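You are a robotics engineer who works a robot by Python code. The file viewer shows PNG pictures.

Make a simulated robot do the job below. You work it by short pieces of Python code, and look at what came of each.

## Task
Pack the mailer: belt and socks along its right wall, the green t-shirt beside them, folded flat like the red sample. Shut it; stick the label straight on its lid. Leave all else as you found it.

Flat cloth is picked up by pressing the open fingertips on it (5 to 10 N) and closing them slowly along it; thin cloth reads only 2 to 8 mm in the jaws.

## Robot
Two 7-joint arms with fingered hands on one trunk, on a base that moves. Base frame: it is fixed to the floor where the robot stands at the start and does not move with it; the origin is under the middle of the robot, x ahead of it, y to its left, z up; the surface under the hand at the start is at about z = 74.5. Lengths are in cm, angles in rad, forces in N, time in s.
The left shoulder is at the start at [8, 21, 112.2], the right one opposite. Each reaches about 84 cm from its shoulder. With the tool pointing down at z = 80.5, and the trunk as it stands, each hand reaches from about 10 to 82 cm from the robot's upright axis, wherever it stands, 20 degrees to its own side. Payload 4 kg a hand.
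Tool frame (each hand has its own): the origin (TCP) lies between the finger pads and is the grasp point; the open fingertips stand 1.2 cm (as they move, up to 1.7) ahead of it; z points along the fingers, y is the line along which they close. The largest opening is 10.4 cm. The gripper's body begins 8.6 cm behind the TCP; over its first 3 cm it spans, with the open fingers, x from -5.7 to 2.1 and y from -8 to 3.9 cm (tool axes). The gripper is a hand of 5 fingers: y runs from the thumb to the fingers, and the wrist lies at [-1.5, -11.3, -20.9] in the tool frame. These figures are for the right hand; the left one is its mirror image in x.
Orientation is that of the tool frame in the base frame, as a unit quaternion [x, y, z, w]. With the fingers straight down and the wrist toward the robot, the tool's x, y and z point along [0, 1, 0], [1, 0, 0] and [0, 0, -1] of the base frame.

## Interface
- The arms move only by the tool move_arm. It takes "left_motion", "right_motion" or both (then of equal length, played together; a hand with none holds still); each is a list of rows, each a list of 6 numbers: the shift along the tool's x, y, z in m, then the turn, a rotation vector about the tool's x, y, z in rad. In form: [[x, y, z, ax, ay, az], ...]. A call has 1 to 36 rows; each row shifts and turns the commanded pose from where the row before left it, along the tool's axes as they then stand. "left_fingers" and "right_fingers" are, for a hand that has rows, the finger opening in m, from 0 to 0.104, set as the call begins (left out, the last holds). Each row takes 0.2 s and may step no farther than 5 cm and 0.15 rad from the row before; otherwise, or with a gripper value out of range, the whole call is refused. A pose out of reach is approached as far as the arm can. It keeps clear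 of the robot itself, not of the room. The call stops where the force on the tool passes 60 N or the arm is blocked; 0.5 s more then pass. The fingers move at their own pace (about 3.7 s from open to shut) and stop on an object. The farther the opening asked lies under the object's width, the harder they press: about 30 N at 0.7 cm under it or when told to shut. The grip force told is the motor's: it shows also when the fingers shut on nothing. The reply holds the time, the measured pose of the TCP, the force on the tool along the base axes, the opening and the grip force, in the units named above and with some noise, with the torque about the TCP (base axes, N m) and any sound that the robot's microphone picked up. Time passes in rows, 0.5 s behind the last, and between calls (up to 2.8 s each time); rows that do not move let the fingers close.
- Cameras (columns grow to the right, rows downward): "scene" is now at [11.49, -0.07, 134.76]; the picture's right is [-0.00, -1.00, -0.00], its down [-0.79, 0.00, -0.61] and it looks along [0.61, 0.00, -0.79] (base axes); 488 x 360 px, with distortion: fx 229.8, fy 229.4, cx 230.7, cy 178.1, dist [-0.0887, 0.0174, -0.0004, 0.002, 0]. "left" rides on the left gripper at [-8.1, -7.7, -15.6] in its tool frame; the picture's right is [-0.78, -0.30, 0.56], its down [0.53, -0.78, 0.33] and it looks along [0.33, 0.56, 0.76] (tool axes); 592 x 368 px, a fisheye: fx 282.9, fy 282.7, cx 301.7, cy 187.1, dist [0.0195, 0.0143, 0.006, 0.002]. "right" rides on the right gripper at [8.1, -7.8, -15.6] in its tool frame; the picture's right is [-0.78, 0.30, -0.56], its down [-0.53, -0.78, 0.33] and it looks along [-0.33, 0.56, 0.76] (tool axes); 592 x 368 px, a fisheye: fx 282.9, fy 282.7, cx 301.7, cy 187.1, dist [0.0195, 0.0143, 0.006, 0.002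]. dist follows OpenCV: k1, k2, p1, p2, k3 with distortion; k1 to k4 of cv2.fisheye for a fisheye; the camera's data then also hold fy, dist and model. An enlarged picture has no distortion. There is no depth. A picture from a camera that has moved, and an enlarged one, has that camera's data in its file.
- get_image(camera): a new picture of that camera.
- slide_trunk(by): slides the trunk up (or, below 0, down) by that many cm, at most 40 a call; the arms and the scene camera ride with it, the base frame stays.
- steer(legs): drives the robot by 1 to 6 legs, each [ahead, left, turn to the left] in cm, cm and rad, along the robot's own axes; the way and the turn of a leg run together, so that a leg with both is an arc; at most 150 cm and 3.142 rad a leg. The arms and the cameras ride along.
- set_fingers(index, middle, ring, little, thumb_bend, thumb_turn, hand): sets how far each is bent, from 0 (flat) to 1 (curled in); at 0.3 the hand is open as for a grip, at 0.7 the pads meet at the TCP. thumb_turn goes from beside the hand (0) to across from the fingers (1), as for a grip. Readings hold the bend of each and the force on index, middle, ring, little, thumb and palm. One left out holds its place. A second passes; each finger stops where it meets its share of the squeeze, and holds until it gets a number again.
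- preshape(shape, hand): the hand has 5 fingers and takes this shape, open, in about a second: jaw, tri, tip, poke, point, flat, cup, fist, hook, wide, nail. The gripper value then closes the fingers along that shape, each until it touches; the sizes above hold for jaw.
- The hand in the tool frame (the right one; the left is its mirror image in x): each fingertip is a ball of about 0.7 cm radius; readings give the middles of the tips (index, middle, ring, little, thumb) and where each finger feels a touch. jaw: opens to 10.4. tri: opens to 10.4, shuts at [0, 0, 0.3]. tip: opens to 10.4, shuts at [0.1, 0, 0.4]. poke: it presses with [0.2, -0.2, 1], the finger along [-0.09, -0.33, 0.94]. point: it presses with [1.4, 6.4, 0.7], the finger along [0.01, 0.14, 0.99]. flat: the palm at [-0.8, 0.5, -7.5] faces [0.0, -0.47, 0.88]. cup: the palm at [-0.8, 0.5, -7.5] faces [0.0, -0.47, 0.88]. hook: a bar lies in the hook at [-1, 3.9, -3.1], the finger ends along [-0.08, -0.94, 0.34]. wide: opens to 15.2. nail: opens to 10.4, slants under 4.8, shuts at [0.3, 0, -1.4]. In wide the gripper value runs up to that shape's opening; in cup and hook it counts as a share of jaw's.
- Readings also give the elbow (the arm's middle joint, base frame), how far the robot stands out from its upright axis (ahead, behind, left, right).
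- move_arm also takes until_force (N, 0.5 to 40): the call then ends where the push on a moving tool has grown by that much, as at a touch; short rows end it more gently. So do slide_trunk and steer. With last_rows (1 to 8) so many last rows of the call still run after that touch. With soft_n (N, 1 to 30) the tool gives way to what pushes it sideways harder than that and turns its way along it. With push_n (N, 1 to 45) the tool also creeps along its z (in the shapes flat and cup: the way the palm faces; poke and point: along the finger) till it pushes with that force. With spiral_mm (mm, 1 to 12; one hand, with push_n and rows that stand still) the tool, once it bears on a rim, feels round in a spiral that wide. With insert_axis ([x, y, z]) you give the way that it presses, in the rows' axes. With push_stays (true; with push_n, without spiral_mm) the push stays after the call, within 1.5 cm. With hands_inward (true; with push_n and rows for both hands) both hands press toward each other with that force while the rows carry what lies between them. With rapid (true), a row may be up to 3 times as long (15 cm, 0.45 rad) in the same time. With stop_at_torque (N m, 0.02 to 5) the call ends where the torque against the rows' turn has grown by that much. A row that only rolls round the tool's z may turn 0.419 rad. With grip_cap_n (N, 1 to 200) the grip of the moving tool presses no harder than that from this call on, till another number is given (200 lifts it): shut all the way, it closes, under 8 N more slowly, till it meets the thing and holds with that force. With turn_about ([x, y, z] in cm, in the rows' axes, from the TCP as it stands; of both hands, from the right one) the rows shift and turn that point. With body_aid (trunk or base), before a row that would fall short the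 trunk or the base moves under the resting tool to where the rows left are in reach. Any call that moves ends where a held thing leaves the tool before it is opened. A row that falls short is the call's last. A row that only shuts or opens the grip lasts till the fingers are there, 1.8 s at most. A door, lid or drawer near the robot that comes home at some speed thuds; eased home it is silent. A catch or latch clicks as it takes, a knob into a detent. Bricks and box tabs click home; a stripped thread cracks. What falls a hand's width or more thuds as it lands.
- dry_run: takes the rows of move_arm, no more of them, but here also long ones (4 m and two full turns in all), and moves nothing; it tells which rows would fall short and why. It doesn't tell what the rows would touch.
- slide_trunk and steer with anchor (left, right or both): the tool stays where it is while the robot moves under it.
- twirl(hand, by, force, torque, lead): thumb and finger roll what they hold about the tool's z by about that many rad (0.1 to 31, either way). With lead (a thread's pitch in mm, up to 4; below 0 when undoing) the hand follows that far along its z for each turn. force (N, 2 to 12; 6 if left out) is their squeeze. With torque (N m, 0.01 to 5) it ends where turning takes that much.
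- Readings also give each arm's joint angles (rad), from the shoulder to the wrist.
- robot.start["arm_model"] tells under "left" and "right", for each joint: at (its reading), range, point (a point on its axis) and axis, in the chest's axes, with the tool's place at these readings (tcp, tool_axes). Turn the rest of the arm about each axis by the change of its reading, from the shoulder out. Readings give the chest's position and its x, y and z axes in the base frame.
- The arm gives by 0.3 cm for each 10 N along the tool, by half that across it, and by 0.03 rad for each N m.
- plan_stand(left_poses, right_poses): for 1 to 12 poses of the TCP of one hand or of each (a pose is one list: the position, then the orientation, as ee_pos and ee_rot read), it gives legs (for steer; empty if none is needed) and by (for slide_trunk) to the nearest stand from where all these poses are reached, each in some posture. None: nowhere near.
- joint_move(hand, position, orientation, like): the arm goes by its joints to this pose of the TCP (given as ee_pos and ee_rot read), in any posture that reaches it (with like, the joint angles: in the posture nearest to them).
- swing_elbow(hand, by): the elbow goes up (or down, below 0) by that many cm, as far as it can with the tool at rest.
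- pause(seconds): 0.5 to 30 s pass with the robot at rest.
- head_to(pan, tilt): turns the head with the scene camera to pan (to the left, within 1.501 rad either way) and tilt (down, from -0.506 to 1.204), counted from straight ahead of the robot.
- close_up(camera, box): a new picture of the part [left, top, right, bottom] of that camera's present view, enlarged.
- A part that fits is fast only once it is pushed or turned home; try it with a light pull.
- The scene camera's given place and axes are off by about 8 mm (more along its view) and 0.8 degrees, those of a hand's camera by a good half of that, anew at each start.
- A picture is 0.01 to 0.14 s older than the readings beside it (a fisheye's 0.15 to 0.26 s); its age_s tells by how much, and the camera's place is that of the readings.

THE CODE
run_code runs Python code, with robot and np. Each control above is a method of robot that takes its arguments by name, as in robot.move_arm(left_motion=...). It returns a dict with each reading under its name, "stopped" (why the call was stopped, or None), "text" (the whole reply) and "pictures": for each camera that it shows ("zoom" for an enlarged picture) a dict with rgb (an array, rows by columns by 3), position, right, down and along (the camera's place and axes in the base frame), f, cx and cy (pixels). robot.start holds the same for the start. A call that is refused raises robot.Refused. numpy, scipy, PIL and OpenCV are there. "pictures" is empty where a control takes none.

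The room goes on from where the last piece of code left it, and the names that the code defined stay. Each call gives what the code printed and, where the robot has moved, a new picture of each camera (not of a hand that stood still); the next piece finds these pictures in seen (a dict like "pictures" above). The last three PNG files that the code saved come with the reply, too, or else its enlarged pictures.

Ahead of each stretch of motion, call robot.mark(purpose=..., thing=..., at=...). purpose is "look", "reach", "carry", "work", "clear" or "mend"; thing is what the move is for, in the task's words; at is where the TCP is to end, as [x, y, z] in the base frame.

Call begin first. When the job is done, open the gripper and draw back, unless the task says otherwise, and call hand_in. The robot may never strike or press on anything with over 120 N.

Request:
begin()

```text
The code runs in /workdir/runs/start0.
clock: 0.0
left_ee_pos: [50.37, 18.28, 94.92]
left_ee_rot: [0.707, 0.707, 0.001, -0.001]
left_wrist_force: [0.0, 0.0, 0.0]
left_wrist_torque: [0.0, 0.0, 0.0]
left_width: 10.38
left_gripper_force: 0.1
left_shape: jaw
left_bend: [0.3, 0.3, 0.3, 0.3, 0.3, 0.97]
left_finger forces: [0.1, 0.1, 0.0, 0.1, 0.0, 0.1]
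left_fingertips: [[-0.54, 5.84, 0.27], [1.15, 5.9, 0.4], [2.83, 6.02, 0.0], [4.32, 5.63, -1.94], [0.01, -5.89, 0.23]]
left_joint angles: [-0.841, 1.126, 1.052, 1.927, -0.782, -1.703, -0.686]
left_elbow: [24.5, 0.0, 98.41]
right_ee_pos: [54.29, -18.55, 85.83]
right_ee_rot: [0.707, 0.707, -0.001, -0.001]
right_wrist_force: [0.0, 0.0, 0.0]
right_wrist_torque: [0.0, 0.0, 0.0]
right_width: 10.38
right_gripper_force: 0.1
right_shape: jaw
right_bend: [0.3, 0.3, 0.3, 0.3, 0.3, 0.97]
right_finger forces: [0.1, 0.0, 0.0, 0.0, 0.0, 0.0]
right_fingertips: [[0.64, 5.85, 0.3], [-1.05, 5.88, 0.3], [-2.83, 5.94, -0.01], [-4.34, 5.73, -1.84], [-0.03, -5.92, 0.18]]
right_joint angles: [-0.014, 0.538, -0.019, 1.761, -0.01, -1.653, 0.028]
right_elbow: [21.7, -20.8, 85.4]
trunk travel left (down, up): [-49.7, 34.3]
robot x, y, heading: [0.15, 0.0, -0.004]
stands out: [62.0, 27.0, 30.0, 28.0]
chest position: [0.29, -0.05, 112.19]
chest axes: [[1.0, 0.0, -0.0026], [0.0, 1.0, 0.0005], [0.0026, -0.0005, 1.0]]
head pan, tilt: [0.0, 0.911]
at 0 s; pictures: scene, right, left
```

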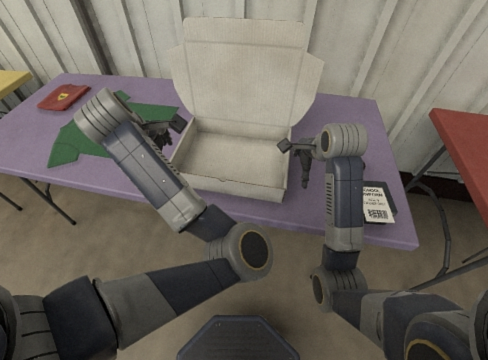

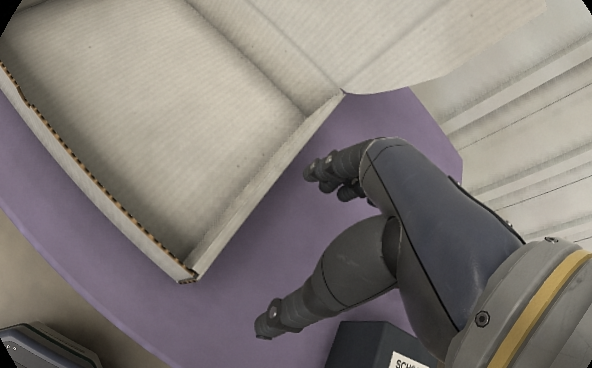

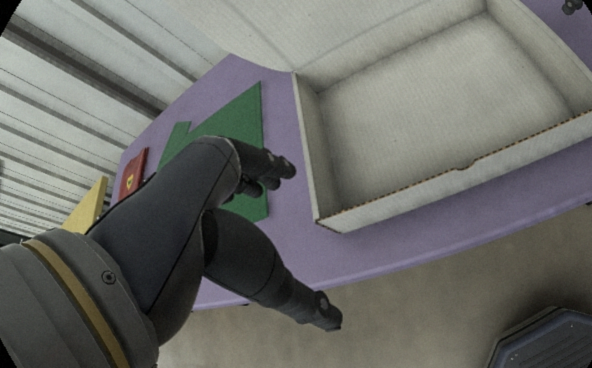

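```python
print(robot.start.keys())
for k,v in robot.start['pictures'].items():
    print(k, {a:b for a,b in v.items() if a!='rgb'})
print(robot.start['arm_model'])
r=robot.close_up(camera='scene', box=[20,60,200,200])
r=robot.close_up(camera='scene', box=[160,10,340,210])
r=robot.close_up(camera='scene', box=[290,100,430,250])
```

```text
dict_keys(['stopped', 'text', 'clock', 'left_ee_pos', 'left_ee_rot', 'left_wrist_force', 'left_wrist_torque', 'left_width', 'left_gripper_force', 'left_shape', 'left_bend', 'left_finger forces', 'left_fingertips', 'left_joint angles', 'left_elbow', 'right_ee_pos', 'right_ee_rot', 'right_wrist_force', 'right_wrist_torque', 'right_width', 'right_gripper_force', 'right_shape', 'right_bend', 'right_finger forces', 'right_fingertips', 'right_joint angles', 'right_elbow', 'trunk travel left (down, up)', 'robot x, y, heading', 'stands out', 'chest position', 'chest axes', 'head pan, tilt', 'pictures', 'arm_model'])
scene {'position': array([ 1.1490e+01, -7.0000e-02,  1.3476e+02]), 'right': array([-5.e-04, -1.e+00, -5.e-04]), 'down': array([-7.914e-01,  7.000e-04, -6.113e-01]), 'along': array([ 6.113e-01,  1.000e-04, -7.914e-01]), 'f': 229.8, 'cx': 230.7, 'cy': 178.1, 'fy': 229.4, 'dist': array([-0.0887,  0.0174, -0.0004,  0.002 ,  0.    ]), 'model': 'radial', 'age_s': 0.107}
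right {'position': array([ 46.55, -10.45, 101.35]), 'right': array([ 0.2981, -0.7758,  0.5562]), 'down': array([-0.7775, -0.5353, -0.33  ]), 'along': array([ 0.5537, -0.3341, -0.7628]), 'f': 282.9, 'cx': 301.7, 'cy': 187.1, 'fy': 282.7, 'dist': array([0.0195, 0.0143, 0.006 , 0.002 ]), 'model': 'fisheye', 'age_s': 0.221}
left {'position': array([ 42.64,  10.06, 110.47]), 'right': array([-0.2968, -0.7752, -0.5576]), 'down': array([-0.7782,  0.5347, -0.3295]), 'along': array([ 0.5536,  0.3361, -0.762 ]), 'f': 282.9, 'cx': 301.7, 'cy': 187.1, 'fy': 282.7, 'dist': array([0.0195, 0.0143, 0.006 , 0.002 ]), 'model': 'fisheye', 'age_s': 0.2}
{'left': {'at': [-0.8416, 1.12539, 1.05261, 1.92615, -0.78243, -1.70274, -0.68661], 'range': [[-1.8675, 1.8675], [-1.15192, 2.16421], [-2.56563, 2.56563], [0.03491, 2.56563], [-2.86234, 2.86234], [-2.00713, 2.00713], [-3.00197, 3.00197]], 'point': [[7.69, 21.05, 7.02], [7.71, 21.05, 0.02], [13.13, 14.99, -3.84], [24.2, 0.02, -13.74], [27.61, 7.01, -7.78], [38.42, 19.82, 3.85], [42.66, 19.83, -1.72]], 'axis': [[-0.0026, 0.0005, 1.0], [-0.7457, -0.6663, -0.0017], [-0.6024, 0.6732, 0.4289], [-0.1221, -0.6087, 0.7839], [-0.53, -0.6278, -0.5701], [0.505, -0.7737, 0.3826], [-0.6056, -0.0018, 0.7958]], 'slides': [False, False, False, False, False, False, False], 'tcp': [49.87, 18.36, -17.02], 'tool_axes': [[-0.0007, 1.0, 0.0017], [1.0, 0.0007, 0.0048], [0.0048, 0.0017, -1.0]]}, 'right': {'at': [-0.01379, 0.53809, -0.01868, 1.76174, -0.00995, -1.65265, 0.02845], 'range': [[-1.8675, 1.8675], [-1.15192, 2.16421], [-2.56563, 2.56563], [0.03491, 2.56563], [-2.86234, 2.86234], [-2.00713, 2.00713], [-3.00197, 3.00197]], 'point': [[7.69, -20.95, 7.04], [7.71, -20.95, 0.04], [12.34, -20.89, -7.68], [21.43, -20.81, -26.71], [27.23, -20.56, -18.81], [42.4, -19.97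, -5.18], [46.64, -19.97, -10.75]], 'axis': [[0.0026, -0.0005, -1.0], [0.0138, -0.9999, 0.0005], [0.5147, 0.0067, -0.8574], [0.0297, -0.9995, 0.0101], [0.7436, 0.0288, 0.668], [0.0231, -0.9996, 0.0175], [0.6052, 0.0, -0.7961]], 'slides': [False, False, False, False, False, False, False], 'tcp': [53.84, -18.47, -26.06], 'tool_axes': [[-0.0004, 1.0, -0.0002], [1.0, 0.0004, 0.0042], [0.0042, -0.0002, -1.0]]}}
at 0 s; pictures: 002_zoom.png, 003_zoom.png, 004_zoom.png
```

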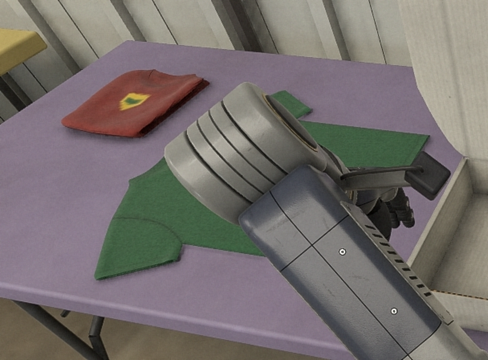

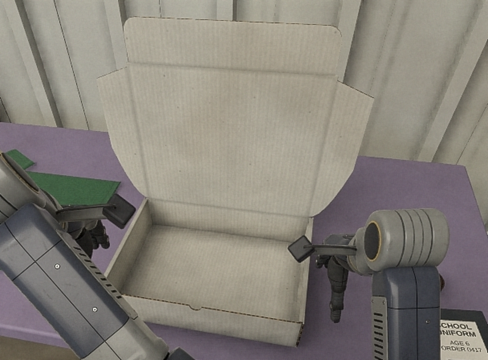

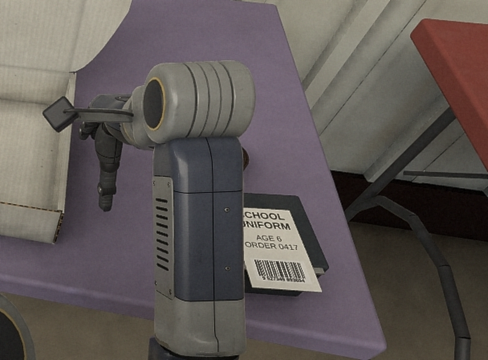

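```python
import cv2, numpy as np
from PIL import Image
from scipy.spatial.transform import Rotation as Rot
np.set_printoptions(precision=2, suppress=True, linewidth=160)
def ray(pic,u,v):
    f=pic['f']; fy=pic.get('fy',f) or f
    K=np.array([[f,0,pic['cx']],[0,fy,pic['cy']],[0,0,1.]])
    m=pic.get('model'); d=pic.get('dist')
    p=np.array([[[u,v]]],float)
    if m=='fisheye':
        x,y=cv2.fisheye.undistortPoints(p,K,np.array(d,float).reshape(4,1))[0,0]
    elif d is not None and np.any(d):
        x,y=cv2.undistortPointsIter(p,K,np.array(d,float),None,None,(3,50,1e-9))[0,0]
    else:
        x,y=(u-pic['cx'])/f,(v-pic['cy'])/fy
    r=np.array(pic['along'])+x*np.array(pic['right'])+y*np.array(pic['down'])
    return np.array(pic['position'],float), r/np.linalg.norm(r)
def onz(pic,u,v,z=74.5):
    o,r=ray(pic,u,v); return o+r*(z-o[2])/r[2]
def proj(pic,P):
    P=np.atleast_2d(np.array(P,float))-np.array(pic['position'])
    C=np.stack([P@np.array(pic['right']),P@np.array(pic['down']),P@np.array(pic['along'])],1)
    f=pic['f']; fy=pic.get('fy',f) or f
    K=np.array([[f,0,pic['cx']],[0,fy,pic['cy']],[0,0,1.]])
    m=pic.get('model'); d=pic.get('dist')
    if m=='fisheye':
        rr=np.hypot(C[:,0],C[:,1]); th=np.arctan2(rr,C[:,2]); d=np.array(d)
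        td=th*(1+d[0]*th**2+d[1]*th**4+d[2]*th**6+d[3]*th**8)
        s=td/np.maximum(rr,1e-9)
        return np.stack([C[:,0]*s*f+pic['cx'],C[:,1]*s*fy+pic['cy']],1)
    d=np.zeros(5) if d is None else np.array(d,float)
    return cv2.projectPoints(C,np.zeros(3),np.zeros(3),K,d)[0][:,0]
def tri(*obs):
    A=np.zeros((3,3)); b=np.zeros(3); rs=[]
    for pic,u,v in obs:
        o,r=ray(pic,u,v); M=np.eye(3)-np.outer(r,r); A+=M; b+=M@o; rs.append((o,M))
    P=np.linalg.solve(A,b)
    return P,[round(float(np.linalg.norm(M@(P-o))),2) for o,M in rs]
def save(pic,name,s=2,box=None):
    im=pic['rgb'] if isinstance(pic,dict) else pic
    if box is not None: im=im[box[1]:box[3],box[0]:box[2]]
    Image.fromarray(cv2.resize(np.ascontiguousarray(im).astype(np.uint8),None,fx=s,fy=s,interpolation=cv2.INTER_CUBIC)).save(name)
def ortho(pic,x0,x1,y0,y1,z=74.5,s=12,name=None,grid=5):
    # top view: up=+x, left=+y
    xs=np.arange(x1,x0,-1/s); ys=np.arange(y1,y0,-1/s)
    Y,X=np.meshgrid(ys,xs)
    P=np.stack([X.ravel(),Y.ravel(),np.full(X.size,z)],1)
    uv=proj(pic,P).astype(np.float32).reshape(X.shape+(2,))
    im=cv2.remap(np.ascontiguousarray(pic['rgb']).astype(np.uint8),uv[...,0].copy(),uv[...,1].copy(),cv2.INTER_CUBIC)
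    if grid:
        ov=im.copy()
        for x in np.arange(np.ceil(x0/grid)*grid,x1,grid):
            r=int(round((x1-x)*s)); cv2.line(ov,(0,r),(im.shape[1],r),(255,255,0),1)
        for y in np.arange(np.ceil(y0/grid)*grid,y1,grid):
            c=int(round((y1-y)*s)); cv2.line(ov,(c,0),(c,im.shape[0]),(255,255,0),1)
        im=cv2.addWeighted(im,0.75,ov,0.25,0)
        for x in np.arange(np.ceil(x0/grid)*grid,x1,grid):
            r=int(round((x1-x)*s)); cv2.putText(im,'%g'%x,(2,r-2),0,0.4,(255,255,0),1)
        for y in np.arange(np.ceil(y0/grid)*grid,y1,grid):
            c=int(round((y1-y)*s)); cv2.putText(im,'%g'%y,(c+2,12),0,0.4,(255,255,0),1)
    if name: Image.fromarray(im).save(name)
    return im
S0=robot.start['pictures']
save(S0['scene'],'a.png',3)
ortho(S0['scene'],25,100,-60,95,s=8,name='b.png')
z=robot.close_up(camera='scene', box=[30,75,105,125])
print({a:b for a,b in z['pictures']['zoom'].items() if a!='rgb'})
save(z['pictures']['zoom'],'c.png',2)
```

```text
{'position': array([ 11.49,  -0.07, 134.76]), 'right': array([-0., -1., -0.]), 'down': array([-0.79,  0.  , -0.61]), 'along': array([ 0.61,  0.  , -0.79]), 'f': 1258.5, 'cx': 1201.1, 'cy': 638.2, 'age_s': 0.107}
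at 0 s; pictures: a.png, b.png, c.png
```

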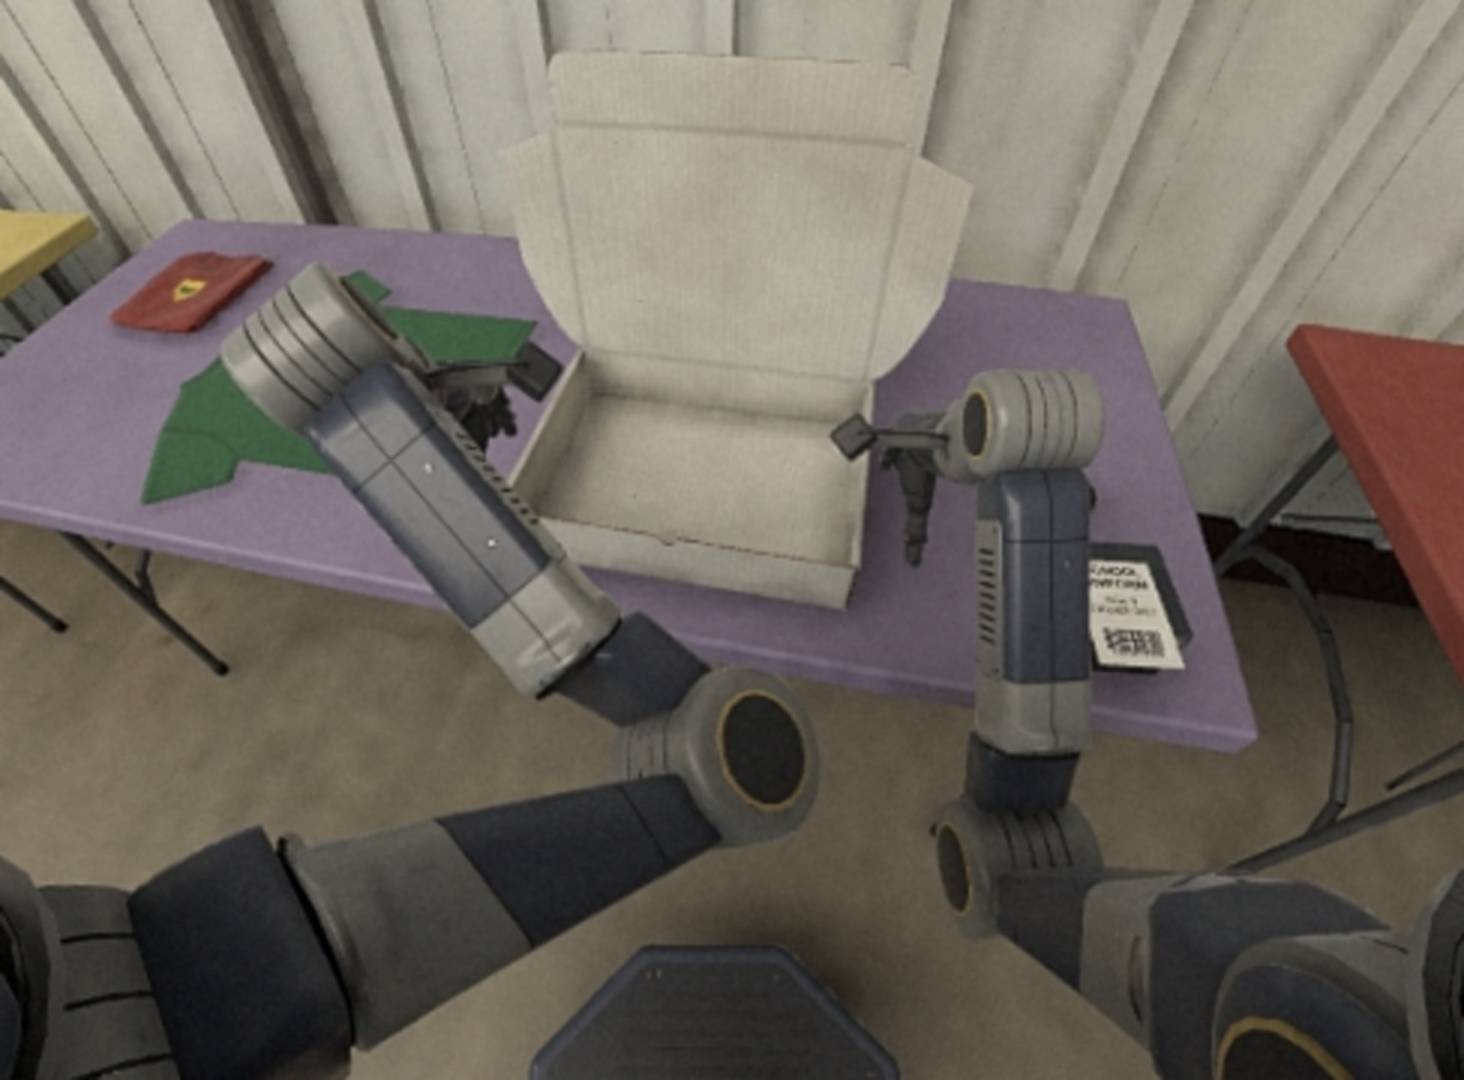

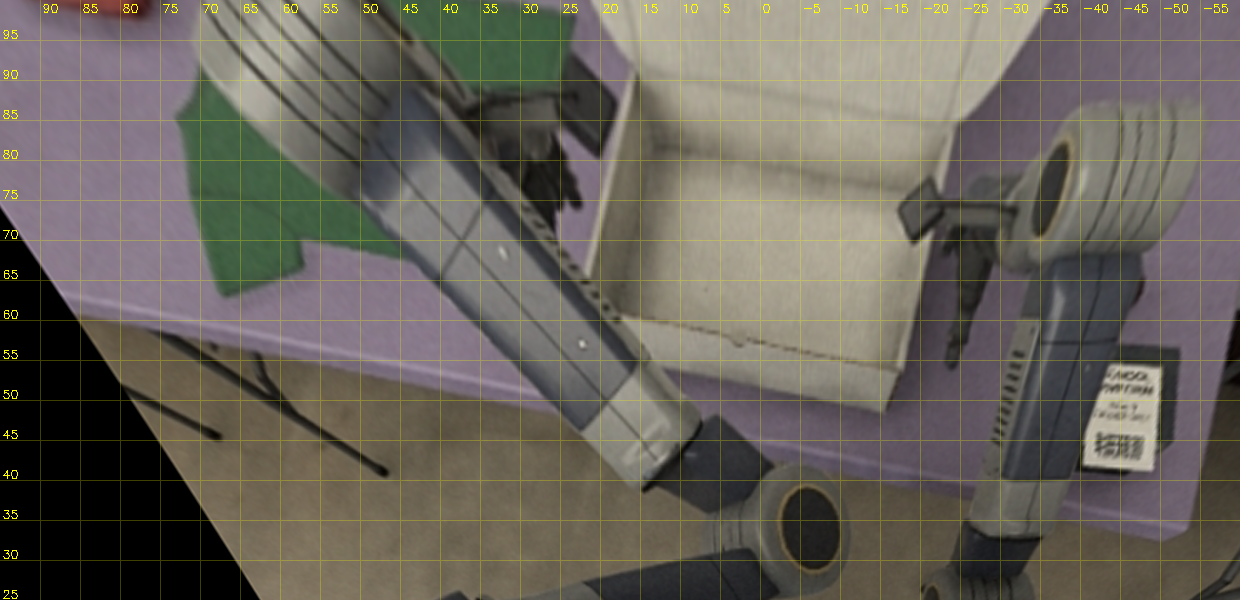

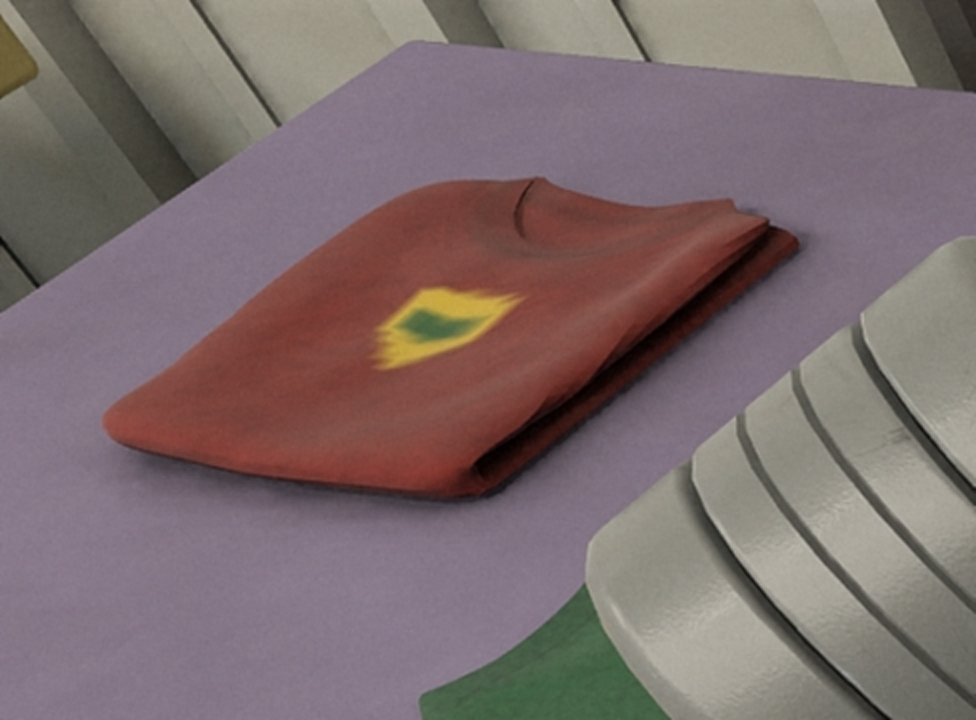

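```python
save(S0['right'],'a.png',2)
save(S0['left'],'b.png',2)
z=robot.close_up(camera='scene', box=[335,140,415,235])
save(z['pictures']['zoom'],'c.png',2)
```

```text
at 0 s; pictures: a.png, b.png, c.png
```

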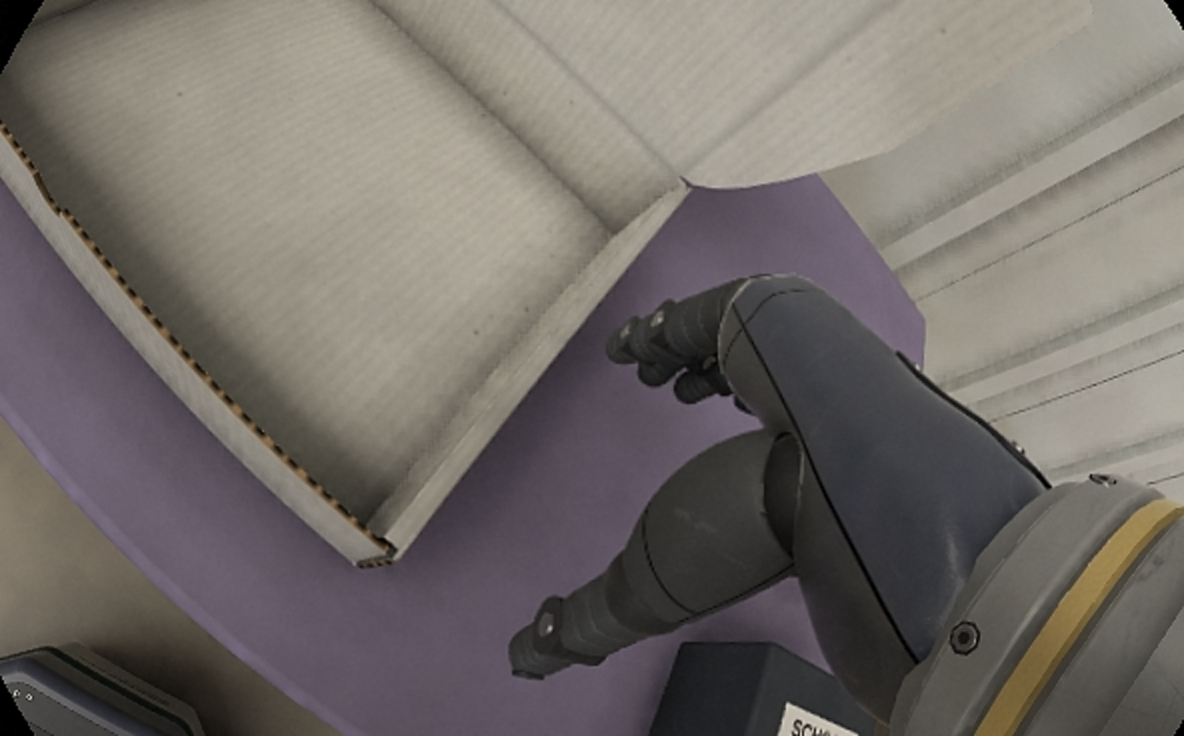

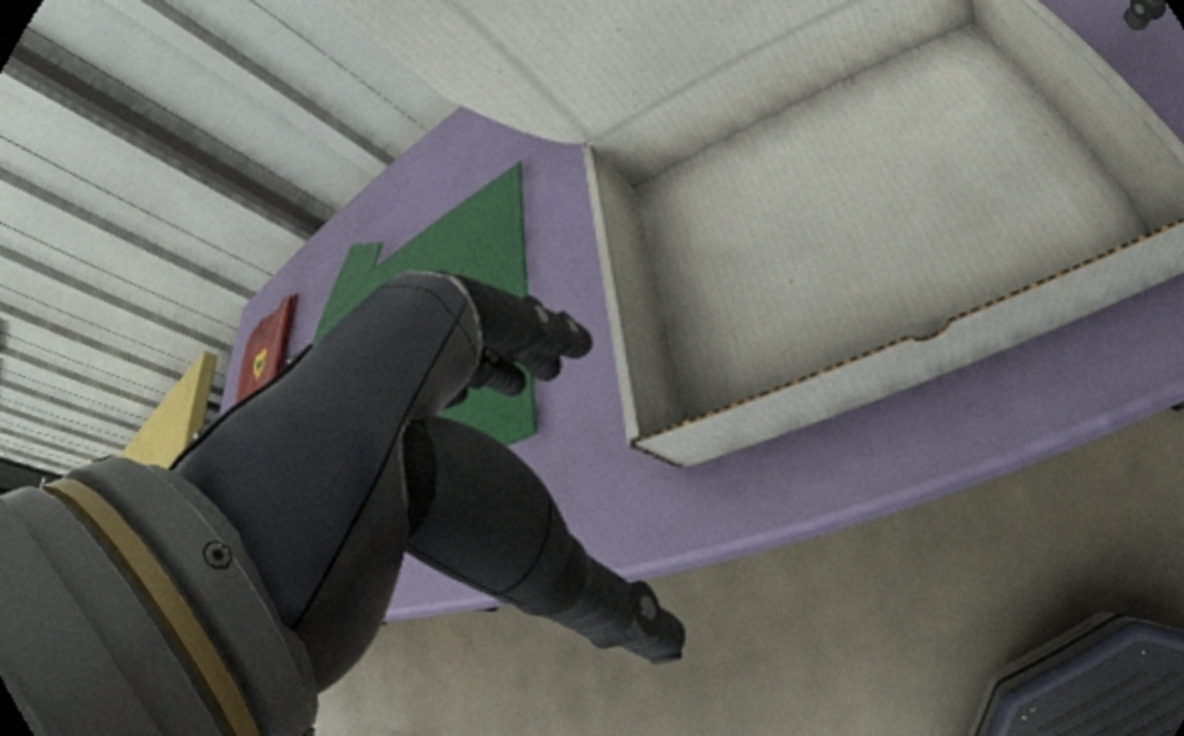

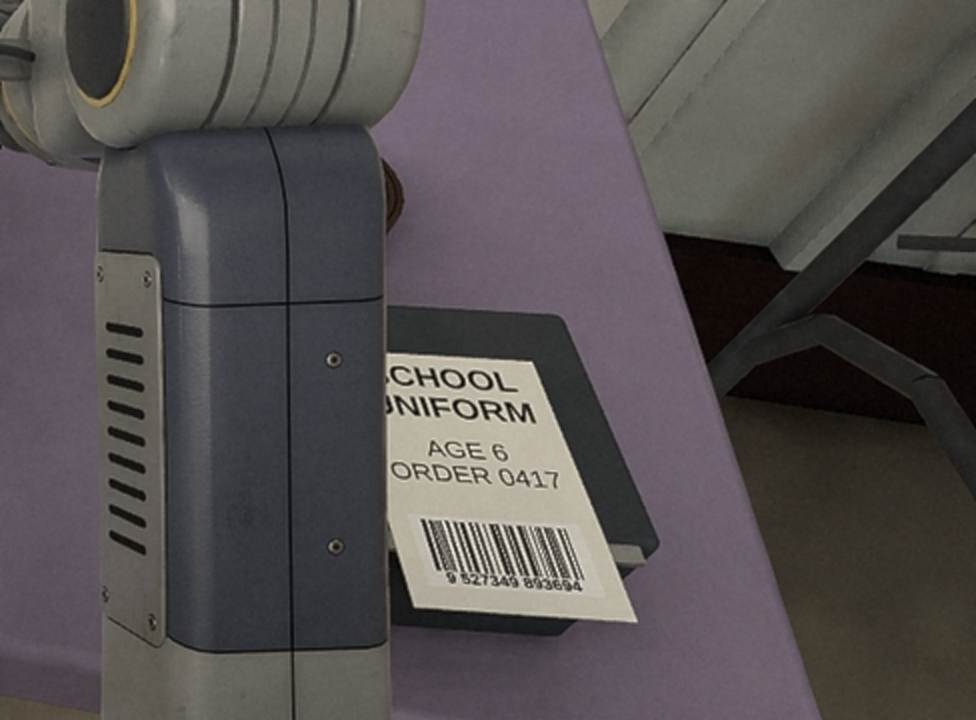

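```python
sc,rc,lc=S0['scene'],S0['right'],S0['left']
h=lambda a,s:(a+0.5)/s-0.5
print('FTR',tri((sc,h(858,3),h(568,3)),(rc,h(396,2),h(556,2))))
print('FBR',tri((sc,h(845,3),h(607,3)),(rc,h(358,2),h(567,2))), onz(rc,h(358,2),h(567,2)), onz(sc,h(845,3),h(607,3)))
print('BTR',tri((sc,h(873,3),h(380,3)),(rc,h(688,2),h(183,2))))
print('BTL',tri((sc,h(583,3),h(350,3)),(lc,h(587,2),h(143,2))))
print('notch',tri((sc,h(668,3),h(541,3)),(lc,h(932,2),h(338,2)),(rc,h(55,2),h(207,2))))
print('FBL',onz(lc,h(685,2),h(466,2)))
for z in (80,81,82): print('FTL',z,onz(lc,h(633,2),h(443,2),z))
print('inner back bottom R',tri((lc,h(972,2),h(25,2)),(rc,h(613,2),h(233,2))))
print('shirt hem far',tri((sc,h(537,3),h(321,3)),(lc,h(521,2),h(162,2))),onz(sc,h(537,3),h(321,3)),onz(lc,h(521,2),h(162,2)))
print('shirt hem near',onz(lc,h(537,2),h(433,2)))
for n,(u,v) in dict(tFR=(1255,735),tBR=(1127,300),tBL=(187,220),tF=(0,505),red1=(112,320),red2=(192,332),red3=(272,263),red4=(195,252),sl1=(143,503),sl2=(232,480),arm=(238,460),fs1=(360,270),fs2=(391,290),neck=(183,385),belt=(1093,497)).items():
    print(n,onz(sc,h(u,3),h(v,3)))
```

```text
FTR (array([ 49.63, -15.26,  80.24]), [0.74, 0.74])
FBR (array([ 49.21, -15.06,  73.87]), [0.75, 0.75]) [ 49.3  -14.23  74.5 ] [ 48.71 -15.64  74.5 ]
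BTR (array([ 70.74, -18.77,  85.92]), [0.97, 0.97])
BTL (array([73.38, 13.23, 88.93]), [1.53, 1.53])
notch (array([53.52,  3.69, 80.35]), [1.37, 0.91, 0.6])
FBL [57.99 22.53 74.5 ]
FTL 80 [58.91 23.3  80.  ]
FTL 81 [58.38 22.86 81.  ]
FTL 82 [57.84 22.43 82.  ]
inner back bottom R (array([ 77.87, -19.14,  73.77]), [0.08, 0.08])
shirt hem far (array([67.12, 15.7 , 95.93]), [0.9, 0.9]) [98.23 23.07 74.5 ] [102.54  26.14  74.5 ]
shirt hem near [67.68 33.92 74.5 ]
tFR [ 34.01 -53.18  74.5 ]
tBR [105.25 -68.88  74.5 ]
tBL [134.11  96.56  74.5 ]
tF [62.88 87.23 74.5 ]
red1 [101.9   93.59  74.5 ]
red2 [97.78 77.4  74.5 ]
red3 [117.    72.05  74.5 ]
red4 [121.95  88.83  74.5 ]
sl1 [63.05 67.19 74.5 ]
sl2 [66.7  56.91 74.5 ]
arm [70.12 57.57 74.5 ]
fs1 [113.68  55.18  74.5 ]
fs2 [107.41  48.    74.5 ]
neck [85.12 72.6  74.5 ]
belt [ 63.73 -47.48  74.5 ]
at 0 s; pictures: none, as the robot has not moved
```

```python
from scipy.spatial.transform import Slerp
ST=dict(robot.start)
def upd(r):
    global ST
    for k,v in r.items():
        if k not in('pictures',): ST[k]=v
    return r
D0=Rot.from_matrix(np.array([[0,1,0],[1,0,0],[0,0,-1.]]))
def Rd(yaw=0,pitch=0,roll=0):
    # fingers down; yaw about z (deg), pitch>0 swings the fingers forward, roll>0 swings the fingers to the left
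    return Rot.from_euler('z',yaw,degrees=True)*Rot.from_euler('x',roll,degrees=True)*Rot.from_euler('y',-pitch,degrees=True)*D0
def pose(hd): return np.array(ST[hd+'_ee_pos'],float), Rot.from_quat(ST[hd+'_ee_rot'])
def to_rows(p0,R0,poses):
    rows=[]
    for p,R in poses:
        rows.append(list(R0.inv().apply(np.array(p)-p0)/100)+list((R0.inv()*R).as_rotvec())); p0,R0=np.array(p),R
    return [[float(a) for a in r] for r in rows]
def plan(p0,R0,wps,step=3.5,astep=0.11,n=None,rnd=0.25,ease=True):
    P=[np.array(p0,float)]; Q=[R0]
    for w in wps:
        P.append(np.array(w[0],float)); Q.append(w[1] if w[1] is not None else Q[-1])
    L=[max(np.linalg.norm(P[i+1]-P[i])/step,(Q[i].inv()*Q[i+1]).magnitude()/astep,1e-3) for i in range(len(P)-1)]
    T=np.r_[0,np.cumsum(L)]
    if n is None: n=max(1,int(np.ceil(T[-1]+(1.2 if ease and T[-1]>1.5 else 0))))
    s=np.arange(1,n+1)/n
    if ease and n>=4:
        w=np.ones(n); w[0]=w[-1]=0.5
        s=np.cumsum(w)/w.sum()
    sl=Slerp(T,Rot.concatenate(Q)); P=np.array(P)
    f=lambda t:np.array([np.interp(t,T,P[:,k]) for k in range(3)])
    out=[]
    for t in s*T[-1]:
        t=min(t,T[-1]); hw=min(rnd*4,t,T[-1]-t)
        p=np.mean([f(t+d) for d in np.linspace(-hw,hw,7)],0) if hw>0 else f(t)
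        out.append((p,sl(t)))
    return out
def brief(r,hands=('left','right')):
    print('t',r.get('clock'),'stopped:',r.get('stopped'))
    for hd in hands:
        p,R=pose(hd); M=R.as_matrix()
        print(' ',hd,'p',p,'y',M[:,1],'z',M[:,2],'F',ST[hd+'_wrist_force'],'w',ST[hd+'_width'],'g',ST[hd+'_gripper_force'],'ff',ST[hd+'_finger forces'],'elb',ST[hd+'_elbow'])
    for l in r['text'].split('\n'):
        if any(k in l.lower() for k in('sound','heard','short','click','thud','mean')): print('  >>',l)
def mk(L=None,R=None,step=3.5,astep=0.11,hold=0,rnd=0.25,ease=True,n=None):
    pl={}
    for hd,w in(('left',L),('right',R)):
        if w is not None: pl[hd]=plan(*pose(hd),w,step,astep,n=n,rnd=rnd,ease=ease)
    n=max(len(v) for v in pl.values())
    kw={}
    for hd,w in(('left',L),('right',R)):
        if w is not None:
            kw[hd+'_motion']=to_rows(*pose(hd),plan(*pose(hd),w,step,astep,n=n,rnd=rnd,ease=ease))+[[0.]*6]*hold
    return kw
def go(L=None,R=None,step=3.5,astep=0.11,hold=0,rnd=0.25,ease=True,n=None,lf=None,rf=None,quiet=False,**k):
    kw=mk(L,R,step,astep,hold,rnd,ease,n)
    if lf is not None: kw['left_fingers']=lf/100
    if rf is not None: kw['right_fingers']=rf/100
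    r=upd(robot.move_arm(**kw,**k))
    if not quiet: brief(r,[h_ for h_,w in(('left',L),('right',R)) if w is not None])
    return r
def dry(L=None,R=None,**k):
    r=robot.dry_run(**mk(L,R,**k)); print(r['text'][:900]); return r
print(Rd(0,20,0).as_matrix()[:,2],Rd(0,0,20).as_matrix()[:,2])
tgt=[53,-39,93]
dry(R=[(tgt,Rd(-12))])
robot.mark(purpose='reach',thing='belt',at=tgt)
r=go(R=[(tgt,Rd(-12))])
print(r['text'])
```

```text
[ 0.34  0.   -0.94] [ 0.    0.34 -0.94]
every row is in reach
right fingertips at the last pose, as now bent (base frame): [[58.7, -39.6, 92.8], [58.4, -41.3, 92.7], [58.1, -42.9, 93.1], [57.6, -44.3, 94.9], [47.1, -37.7, 92.8]]
t 2.7 stopped: None
  right p [ 52.88 -38.99  93.03] y [ 0.98 -0.2   0.  ] z [ 0. -0. -1.] F [-0.8, -1.5, -3.3] w 10.38 g 0.1 ff [0.0, 0.0, 0.0, 0.0, 0.0, 0.0] elb [26.8, -27.7, 89.7]
clock: 2.7
left_ee_pos: [50.37, 18.27, 94.92]
left_ee_rot: [0.707, 0.707, 0.001, -0.002]
left_wrist_force: [-1.2, -1.5, -0.4]
left_wrist_torque: [0.17, -0.2, 0.16]
left_width: 10.38
left_gripper_force: 0.1
left_shape: jaw
left_bend: [0.3, 0.3, 0.3, 0.3, 0.3, 0.97]
left_finger forces: [0.0, 0.1, 0.0, 0.0, 0.0, 0.0]
left_fingertips: [[-0.54, 5.84, 0.27], [1.15, 5.9, 0.4], [2.83, 6.02, 0.0], [4.32, 5.63, -1.94], [0.01, -5.89, 0.23]]
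left_joint angles: [-0.84, 1.126, 1.052, 1.925, -0.784, -1.703, -0.688]
left_elbow: [24.5, 0.0, 98.41]
right_ee_pos: [52.88, -38.99, 93.03]
right_ee_rot: [0.776, 0.631, 0.0, 0.001]
right_wrist_force: [-0.8, -1.5, -3.3]
right_wrist_torque: [0.14, -0.42, 0.2]
right_width: 10.38
right_gripper_force: 0.1
right_shape: jaw
right_bend: [0.3, 0.3, 0.3, 0.3, 0.3, 0.97]
right_finger forces: [0.0, 0.0, 0.0, 0.0, 0.0, 0.0]
right_fingertips: [[0.64, 5.85, 0.3], [-1.05, 5.88, 0.3], [-2.83, 5.94, -0.01], [-4.34, 5.73, -1.84], [-0.03, -5.92, 0.18]]
right_joint angles: [0.36, 0.792, 0.155, 1.672, 0.07, -1.829, -0.258]
right_elbow: [26.8, -27.7, 89.7]
right joints allow a turn about the tool's z of: [2.618, -2.094]
trunk travel left (down, up): [-49.7, 34.3]
robot x, y, heading: [0.15, 0.0, -0.004]
stands out: [60.0, 27.0, 30.0, 46.0]
chest position: [0.3, -0.11, 112.19]
chest axes: [[1.0, 0.0, -0.0027], [0.0, 1.0, 0.001], [0.0027, -0.001, 1.0]]
head pan, tilt: [0.0, 0.911]
at 3 s; pictures: scene, right
```

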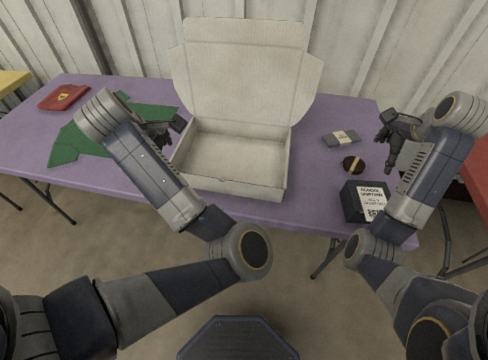

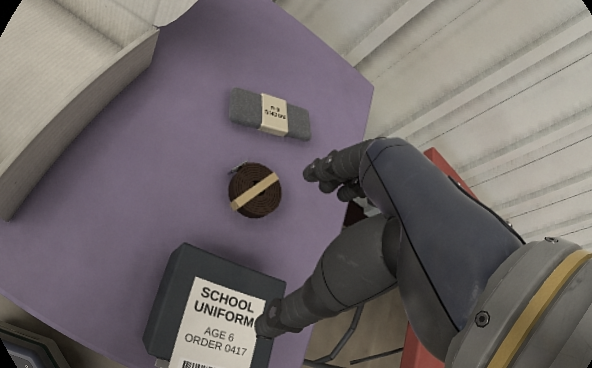

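```python
S1=dict(seen)
z1=robot.close_up(camera='scene', box=[310,115,410,230])['pictures']['zoom']
z2=robot.close_up(camera='right', box=[190,70,330,230])['pictures']['zoom']
save(z1,'a.png',2); save(z2,'b.png',2)
ortho(S1['right'],30,95,-60,-5,z=76.5,s=14,name='c.png')
```

```text
at 3 s; pictures: a.png, b.png, c.png
```

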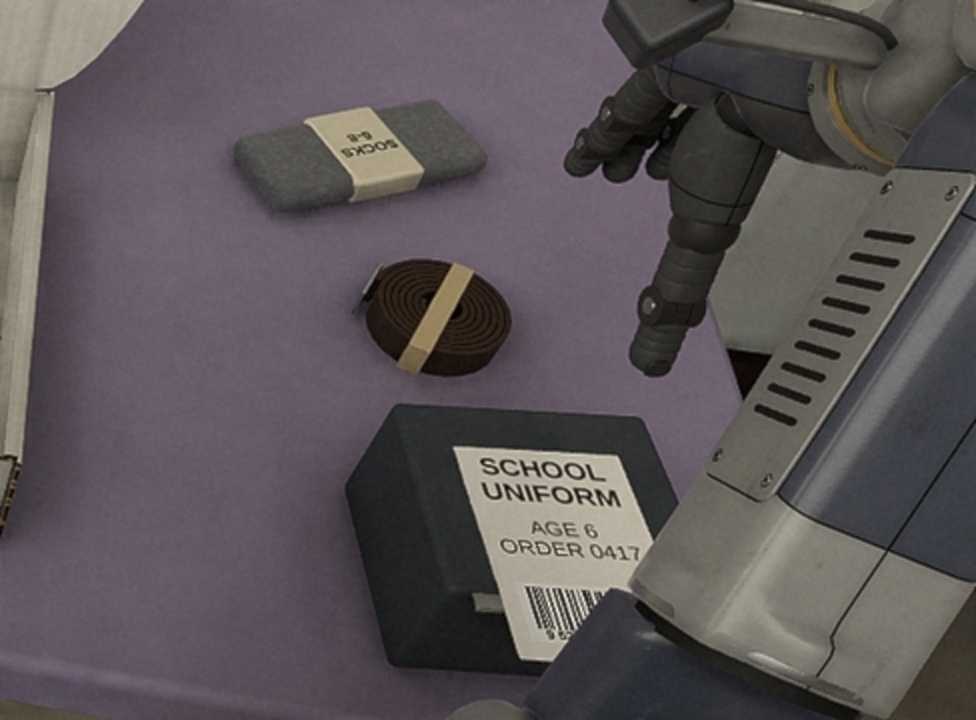

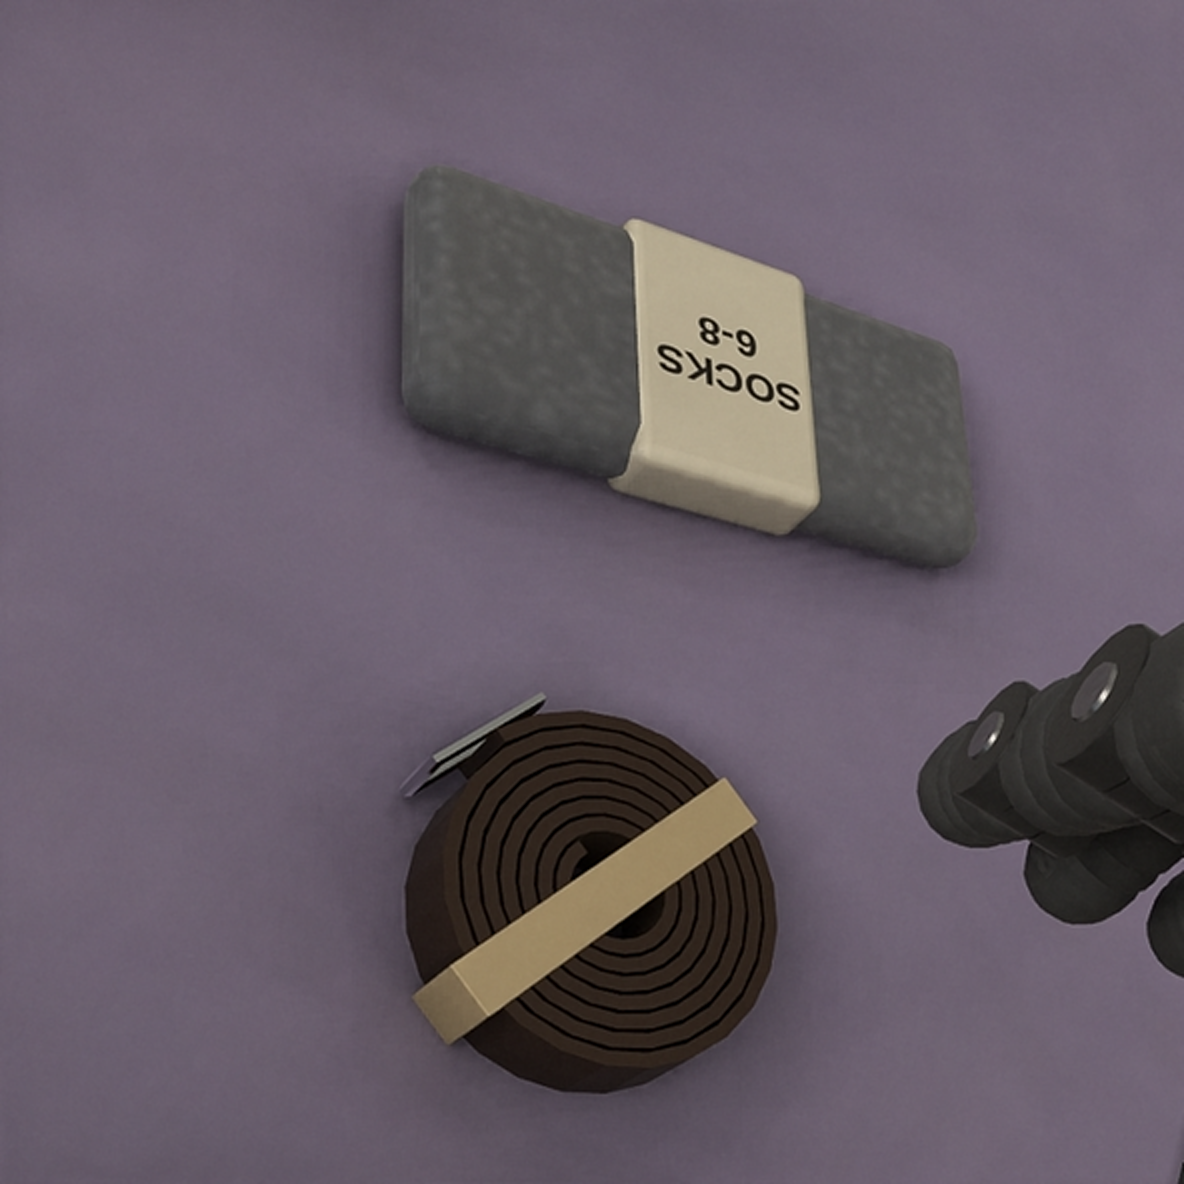

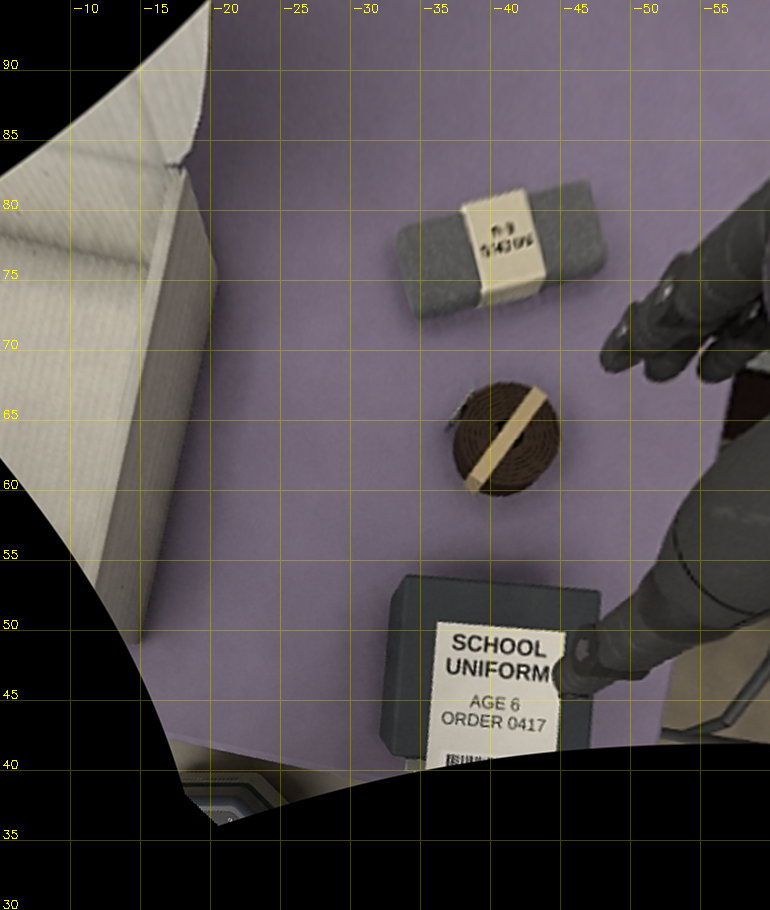

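```python
from scipy.optimize import least_squares
CAL={'scene':np.zeros(6),'left':np.zeros(6),'right':np.zeros(6)}
def adj(pic,c):
    M=np.stack([pic['right'],pic['down'],pic['along']],1).astype(float)
    U,_,Vt=np.linalg.svd(M); M=U@Vt
    q=dict(pic); q['position']=np.array(pic['position'])+M@c[:3]
    M2=M@Rot.from_rotvec(c[3:]).as_matrix()
    q['right'],q['down'],q['along']=M2.T
    return q
def C(pic,cam): return adj(pic,CAL[cam])
def tips(hd,st=None):
    st=st or ST
    return np.array(st[hd+'_ee_pos'])+Rot.from_quat(st[hd+'_ee_rot']).apply(np.array(st[hd+'_fingertips']))
H=lambda pic,cam,u,v,s=1:(pic,cam,h(u,s),h(v,s))
OBS=[
 dict(o=[H(z1,'scene',453,264,2),H(z2,'right',724,778,2)],n='band far L'),
 dict(o=[H(z1,'scene',474,271,2),H(z2,'right',757,821,2)],n='band far R'),
 dict(o=[H(z1,'scene',397,366,2),H(z2,'right',413,997,2)],n='band near bot L',z=74.5),
 dict(o=[H(z1,'scene',415,375,2),H(z2,'right',450,1044,2)],n='band near bot R',z=74.5),
 dict(o=[H(z1,'scene',305,118,2),H(z2,'right',630,221,2)],n='sock FL'),
 dict(o=[H(z1,'scene',369,106,2),H(z2,'right',802,279,2)],n='sock FR'),
 dict(o=[H(z1,'scene',422,173,2),H(z2,'right',820,500,2)],n='sock NR'),
 dict(o=[H(z1,'scene',349,200,2),H(z2,'right',610,483,2)],n='sock NL bot'),
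 dict(o=[H(z1,'scene',454,447,2),H(S1['right'],'right',197,277)],n='label TL'),
 dict(o=[H(z1,'scene',395,405,2),H(S1['right'],'right',186,243),H(rc,'right',772,643,2)],n='disp top BL'),
 dict(o=[H(z1,'scene',346,490,2),H(rc,'right',682,643,2)],n='disp bot BL',z=74.5),
 dict(o=[H(sc,'scene',858,568,3),H(rc,'right',396,556,2)],n='FTR'),
 dict(o=[H(sc,'scene',845,607,3),H(rc,'right',358,567,2),H(S1['right'],'right',8,221)],n='FBR',z=74.5),
 dict(o=[H(z1,'scene',53,90,2),H(rc,'right',690,185,2),H(S1['right'],'right',159,28)],n='BTR'),
 dict(o=[H(sc,'scene',583,350,3),H(lc,'left',587,143,2)],n='BTL'),
 dict(o=[H(sc,'scene',668,541,3),H(lc,'left',932,338,2),H(rc,'right',55,207,2)],n='notch'),
 dict(o=[H(lc,'left',972,25,2),H(rc,'right',613,233,2)],n='inner BR'),
 dict(o=[H(sc,'scene',537,321,3),H(lc,'left',521,162,2)],n='hem far',z=74.8),
 dict(o=[H(sc,'scene',391,290,3),H(lc,'left',382,243,2)],n='far sleeve',z=74.8),
 dict(o=[H(sc,'scene',1127,300,3),H(S1['right'],'right',374,88),H(rc,'right',925,320,2)],n='table BR',z=74.5),
 dict(o=[H(z1,'scene',651,358,2),H(S1['right'],'right',266,326)],P=tips('right')[4],n='thumb'),
 dict(o=[H(z1,'scene',581,162,2),H(S1['right'],'right',313,173)],P=tips('right')[0],n='index'),
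 dict(o=[H(sc,'scene',913,553,3),H(rc,'right',531,652,2)],P=tips('right',robot.start)[4],n='thumb0'),
 dict(o=[H(lc,'left',662,641,2)],P=tips('left',robot.start)[4],n='Lthumb0'),
 dict(o=[H(lc,'left',572,340,2)],P=tips('left',robot.start)[0],n='Lindex0'),
]
def bundle(OBS,verbose=True):
    X0=[]
    for ob in OBS:
        if 'P' in ob: X0.append(ob['P'])
        elif 'z' in ob: p,c,u,v=ob['o'][-1]; X0.append(onz(C(p,c),u,v,ob['z']))
        else: X0.append(tri(*[(C(p,c),u,v) for p,c,u,v in ob['o']])[0])
    names=['scene','left','right']
    def res(x):
        cal={n:x[6*i:6*i+6] for i,n in enumerate(names)}; X=x[18:].reshape(-1,3); r=[]
        r+=list(cal['scene']/np.array([.6,.6,1.,.012,.012,.012]))
        for n in names[1:]: r+=list(cal[n]/np.array([.35,.35,.5,.007,.007,.007]))
        for ob,P in zip(OBS,X):
            for p,c,u,v in ob['o']:
                e=(proj(adj(p,cal[c]),P)[0]-[u,v])/p['f']
                r+=list(e/((0.003 if p.get('model') else 0.002)*ob.get('s',1)))
            if 'P' in ob: r+=list((P-ob['P'])/0.15)
            if 'z' in ob: r.append((P[2]-ob['z'])/0.2)
        return np.array(r)
    s=least_squares(res,np.r_[np.concatenate([CAL[n] for n in names]),np.ravel(X0)],loss='soft_l1')
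    for i,n in enumerate(names): CAL[n]=s.x[6*i:6*i+6]; print(n,CAL[n][:3],np.degrees(CAL[n][3:]))
    X=s.x[18:].reshape(-1,3)
    if verbose:
        for ob,P in zip(OBS,X): print(ob['n'],P,[round(float(np.linalg.norm(proj(C(p,c),P)[0]-[u,v])/p['f']*1000),1) for p,c,u,v in ob['o']])
    return {ob['n']:P for ob,P in zip(OBS,X)}
PT=bundle(OBS)
```

```text
scene [-0.45 -0.41 -1.23] [ 0.63 -1.03  0.12]
left [ 0.04  0.03 -0.19] [-0.13  0.16 -0.5 ]
right [ 0.11 -0.17  0.03] [0.13 0.49 0.25]
band far L [ 68.05 -43.76  76.26] [0.1, 0.1]
band far R [ 67.21 -44.58  76.54] [0.1, 0.0]
band near bot L [ 61.59 -39.02  74.53] [1.0, 0.5]
band near bot R [ 60.95 -39.96  74.49] [0.2, 0.1]
sock FL [ 81.43 -38.62  76.08] [1.2, 0.5]
sock FR [ 82.88 -43.28  75.95] [0.3, 0.2]
sock NR [ 77.36 -45.32  75.12] [0.8, 0.4]
sock NL bot [ 75.11 -40.16  74.76] [0.5, 0.2]
label TL [ 50.29 -35.44  82.06] [0.2, 0.2]
disp top BL [ 53.21 -33.7   81.58] [0.6, 0.9, 0.3]
disp bot BL [ 53.14 -33.77  74.42] [1.7, 1.3]
FTR [ 49.85 -14.34  81.72] [0.1, 0.0]
FBR [ 49.71 -14.31  74.62] [2.7, 2.0, 1.2]
BTR [ 77.66 -20.24  81.94] [1.8, 1.8, 0.3]
BTL [81.62 15.67 84.26] [3.7, 1.7]
notch [53.92  4.23 80.57] [2.3, 0.5, 0.7]
inner BR [ 78.15 -19.36  74.04] [1.6, 1.2]
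hem far [101.7   26.14  74.8 ] [1.0, 0.7]
far sleeve [111.71  52.44  74.79] [1.4, 1.1]
table BR [107.81 -67.9   74.43] [1.7, 5.6, 2.7]
thumb [ 47.06 -37.79  92.75] [1.4, 1.1]
index [ 58.75 -39.65  92.78] [1.2, 2.2]
thumb0 [ 48.34 -18.48  85.67] [4.4, 1.1]
Lthumb0 [44.44 18.25 94.67] [0.4]
Lindex0 [56.24 17.73 94.67] [0.3]
at 3 s; pictures: none, as the robot has not moved
```

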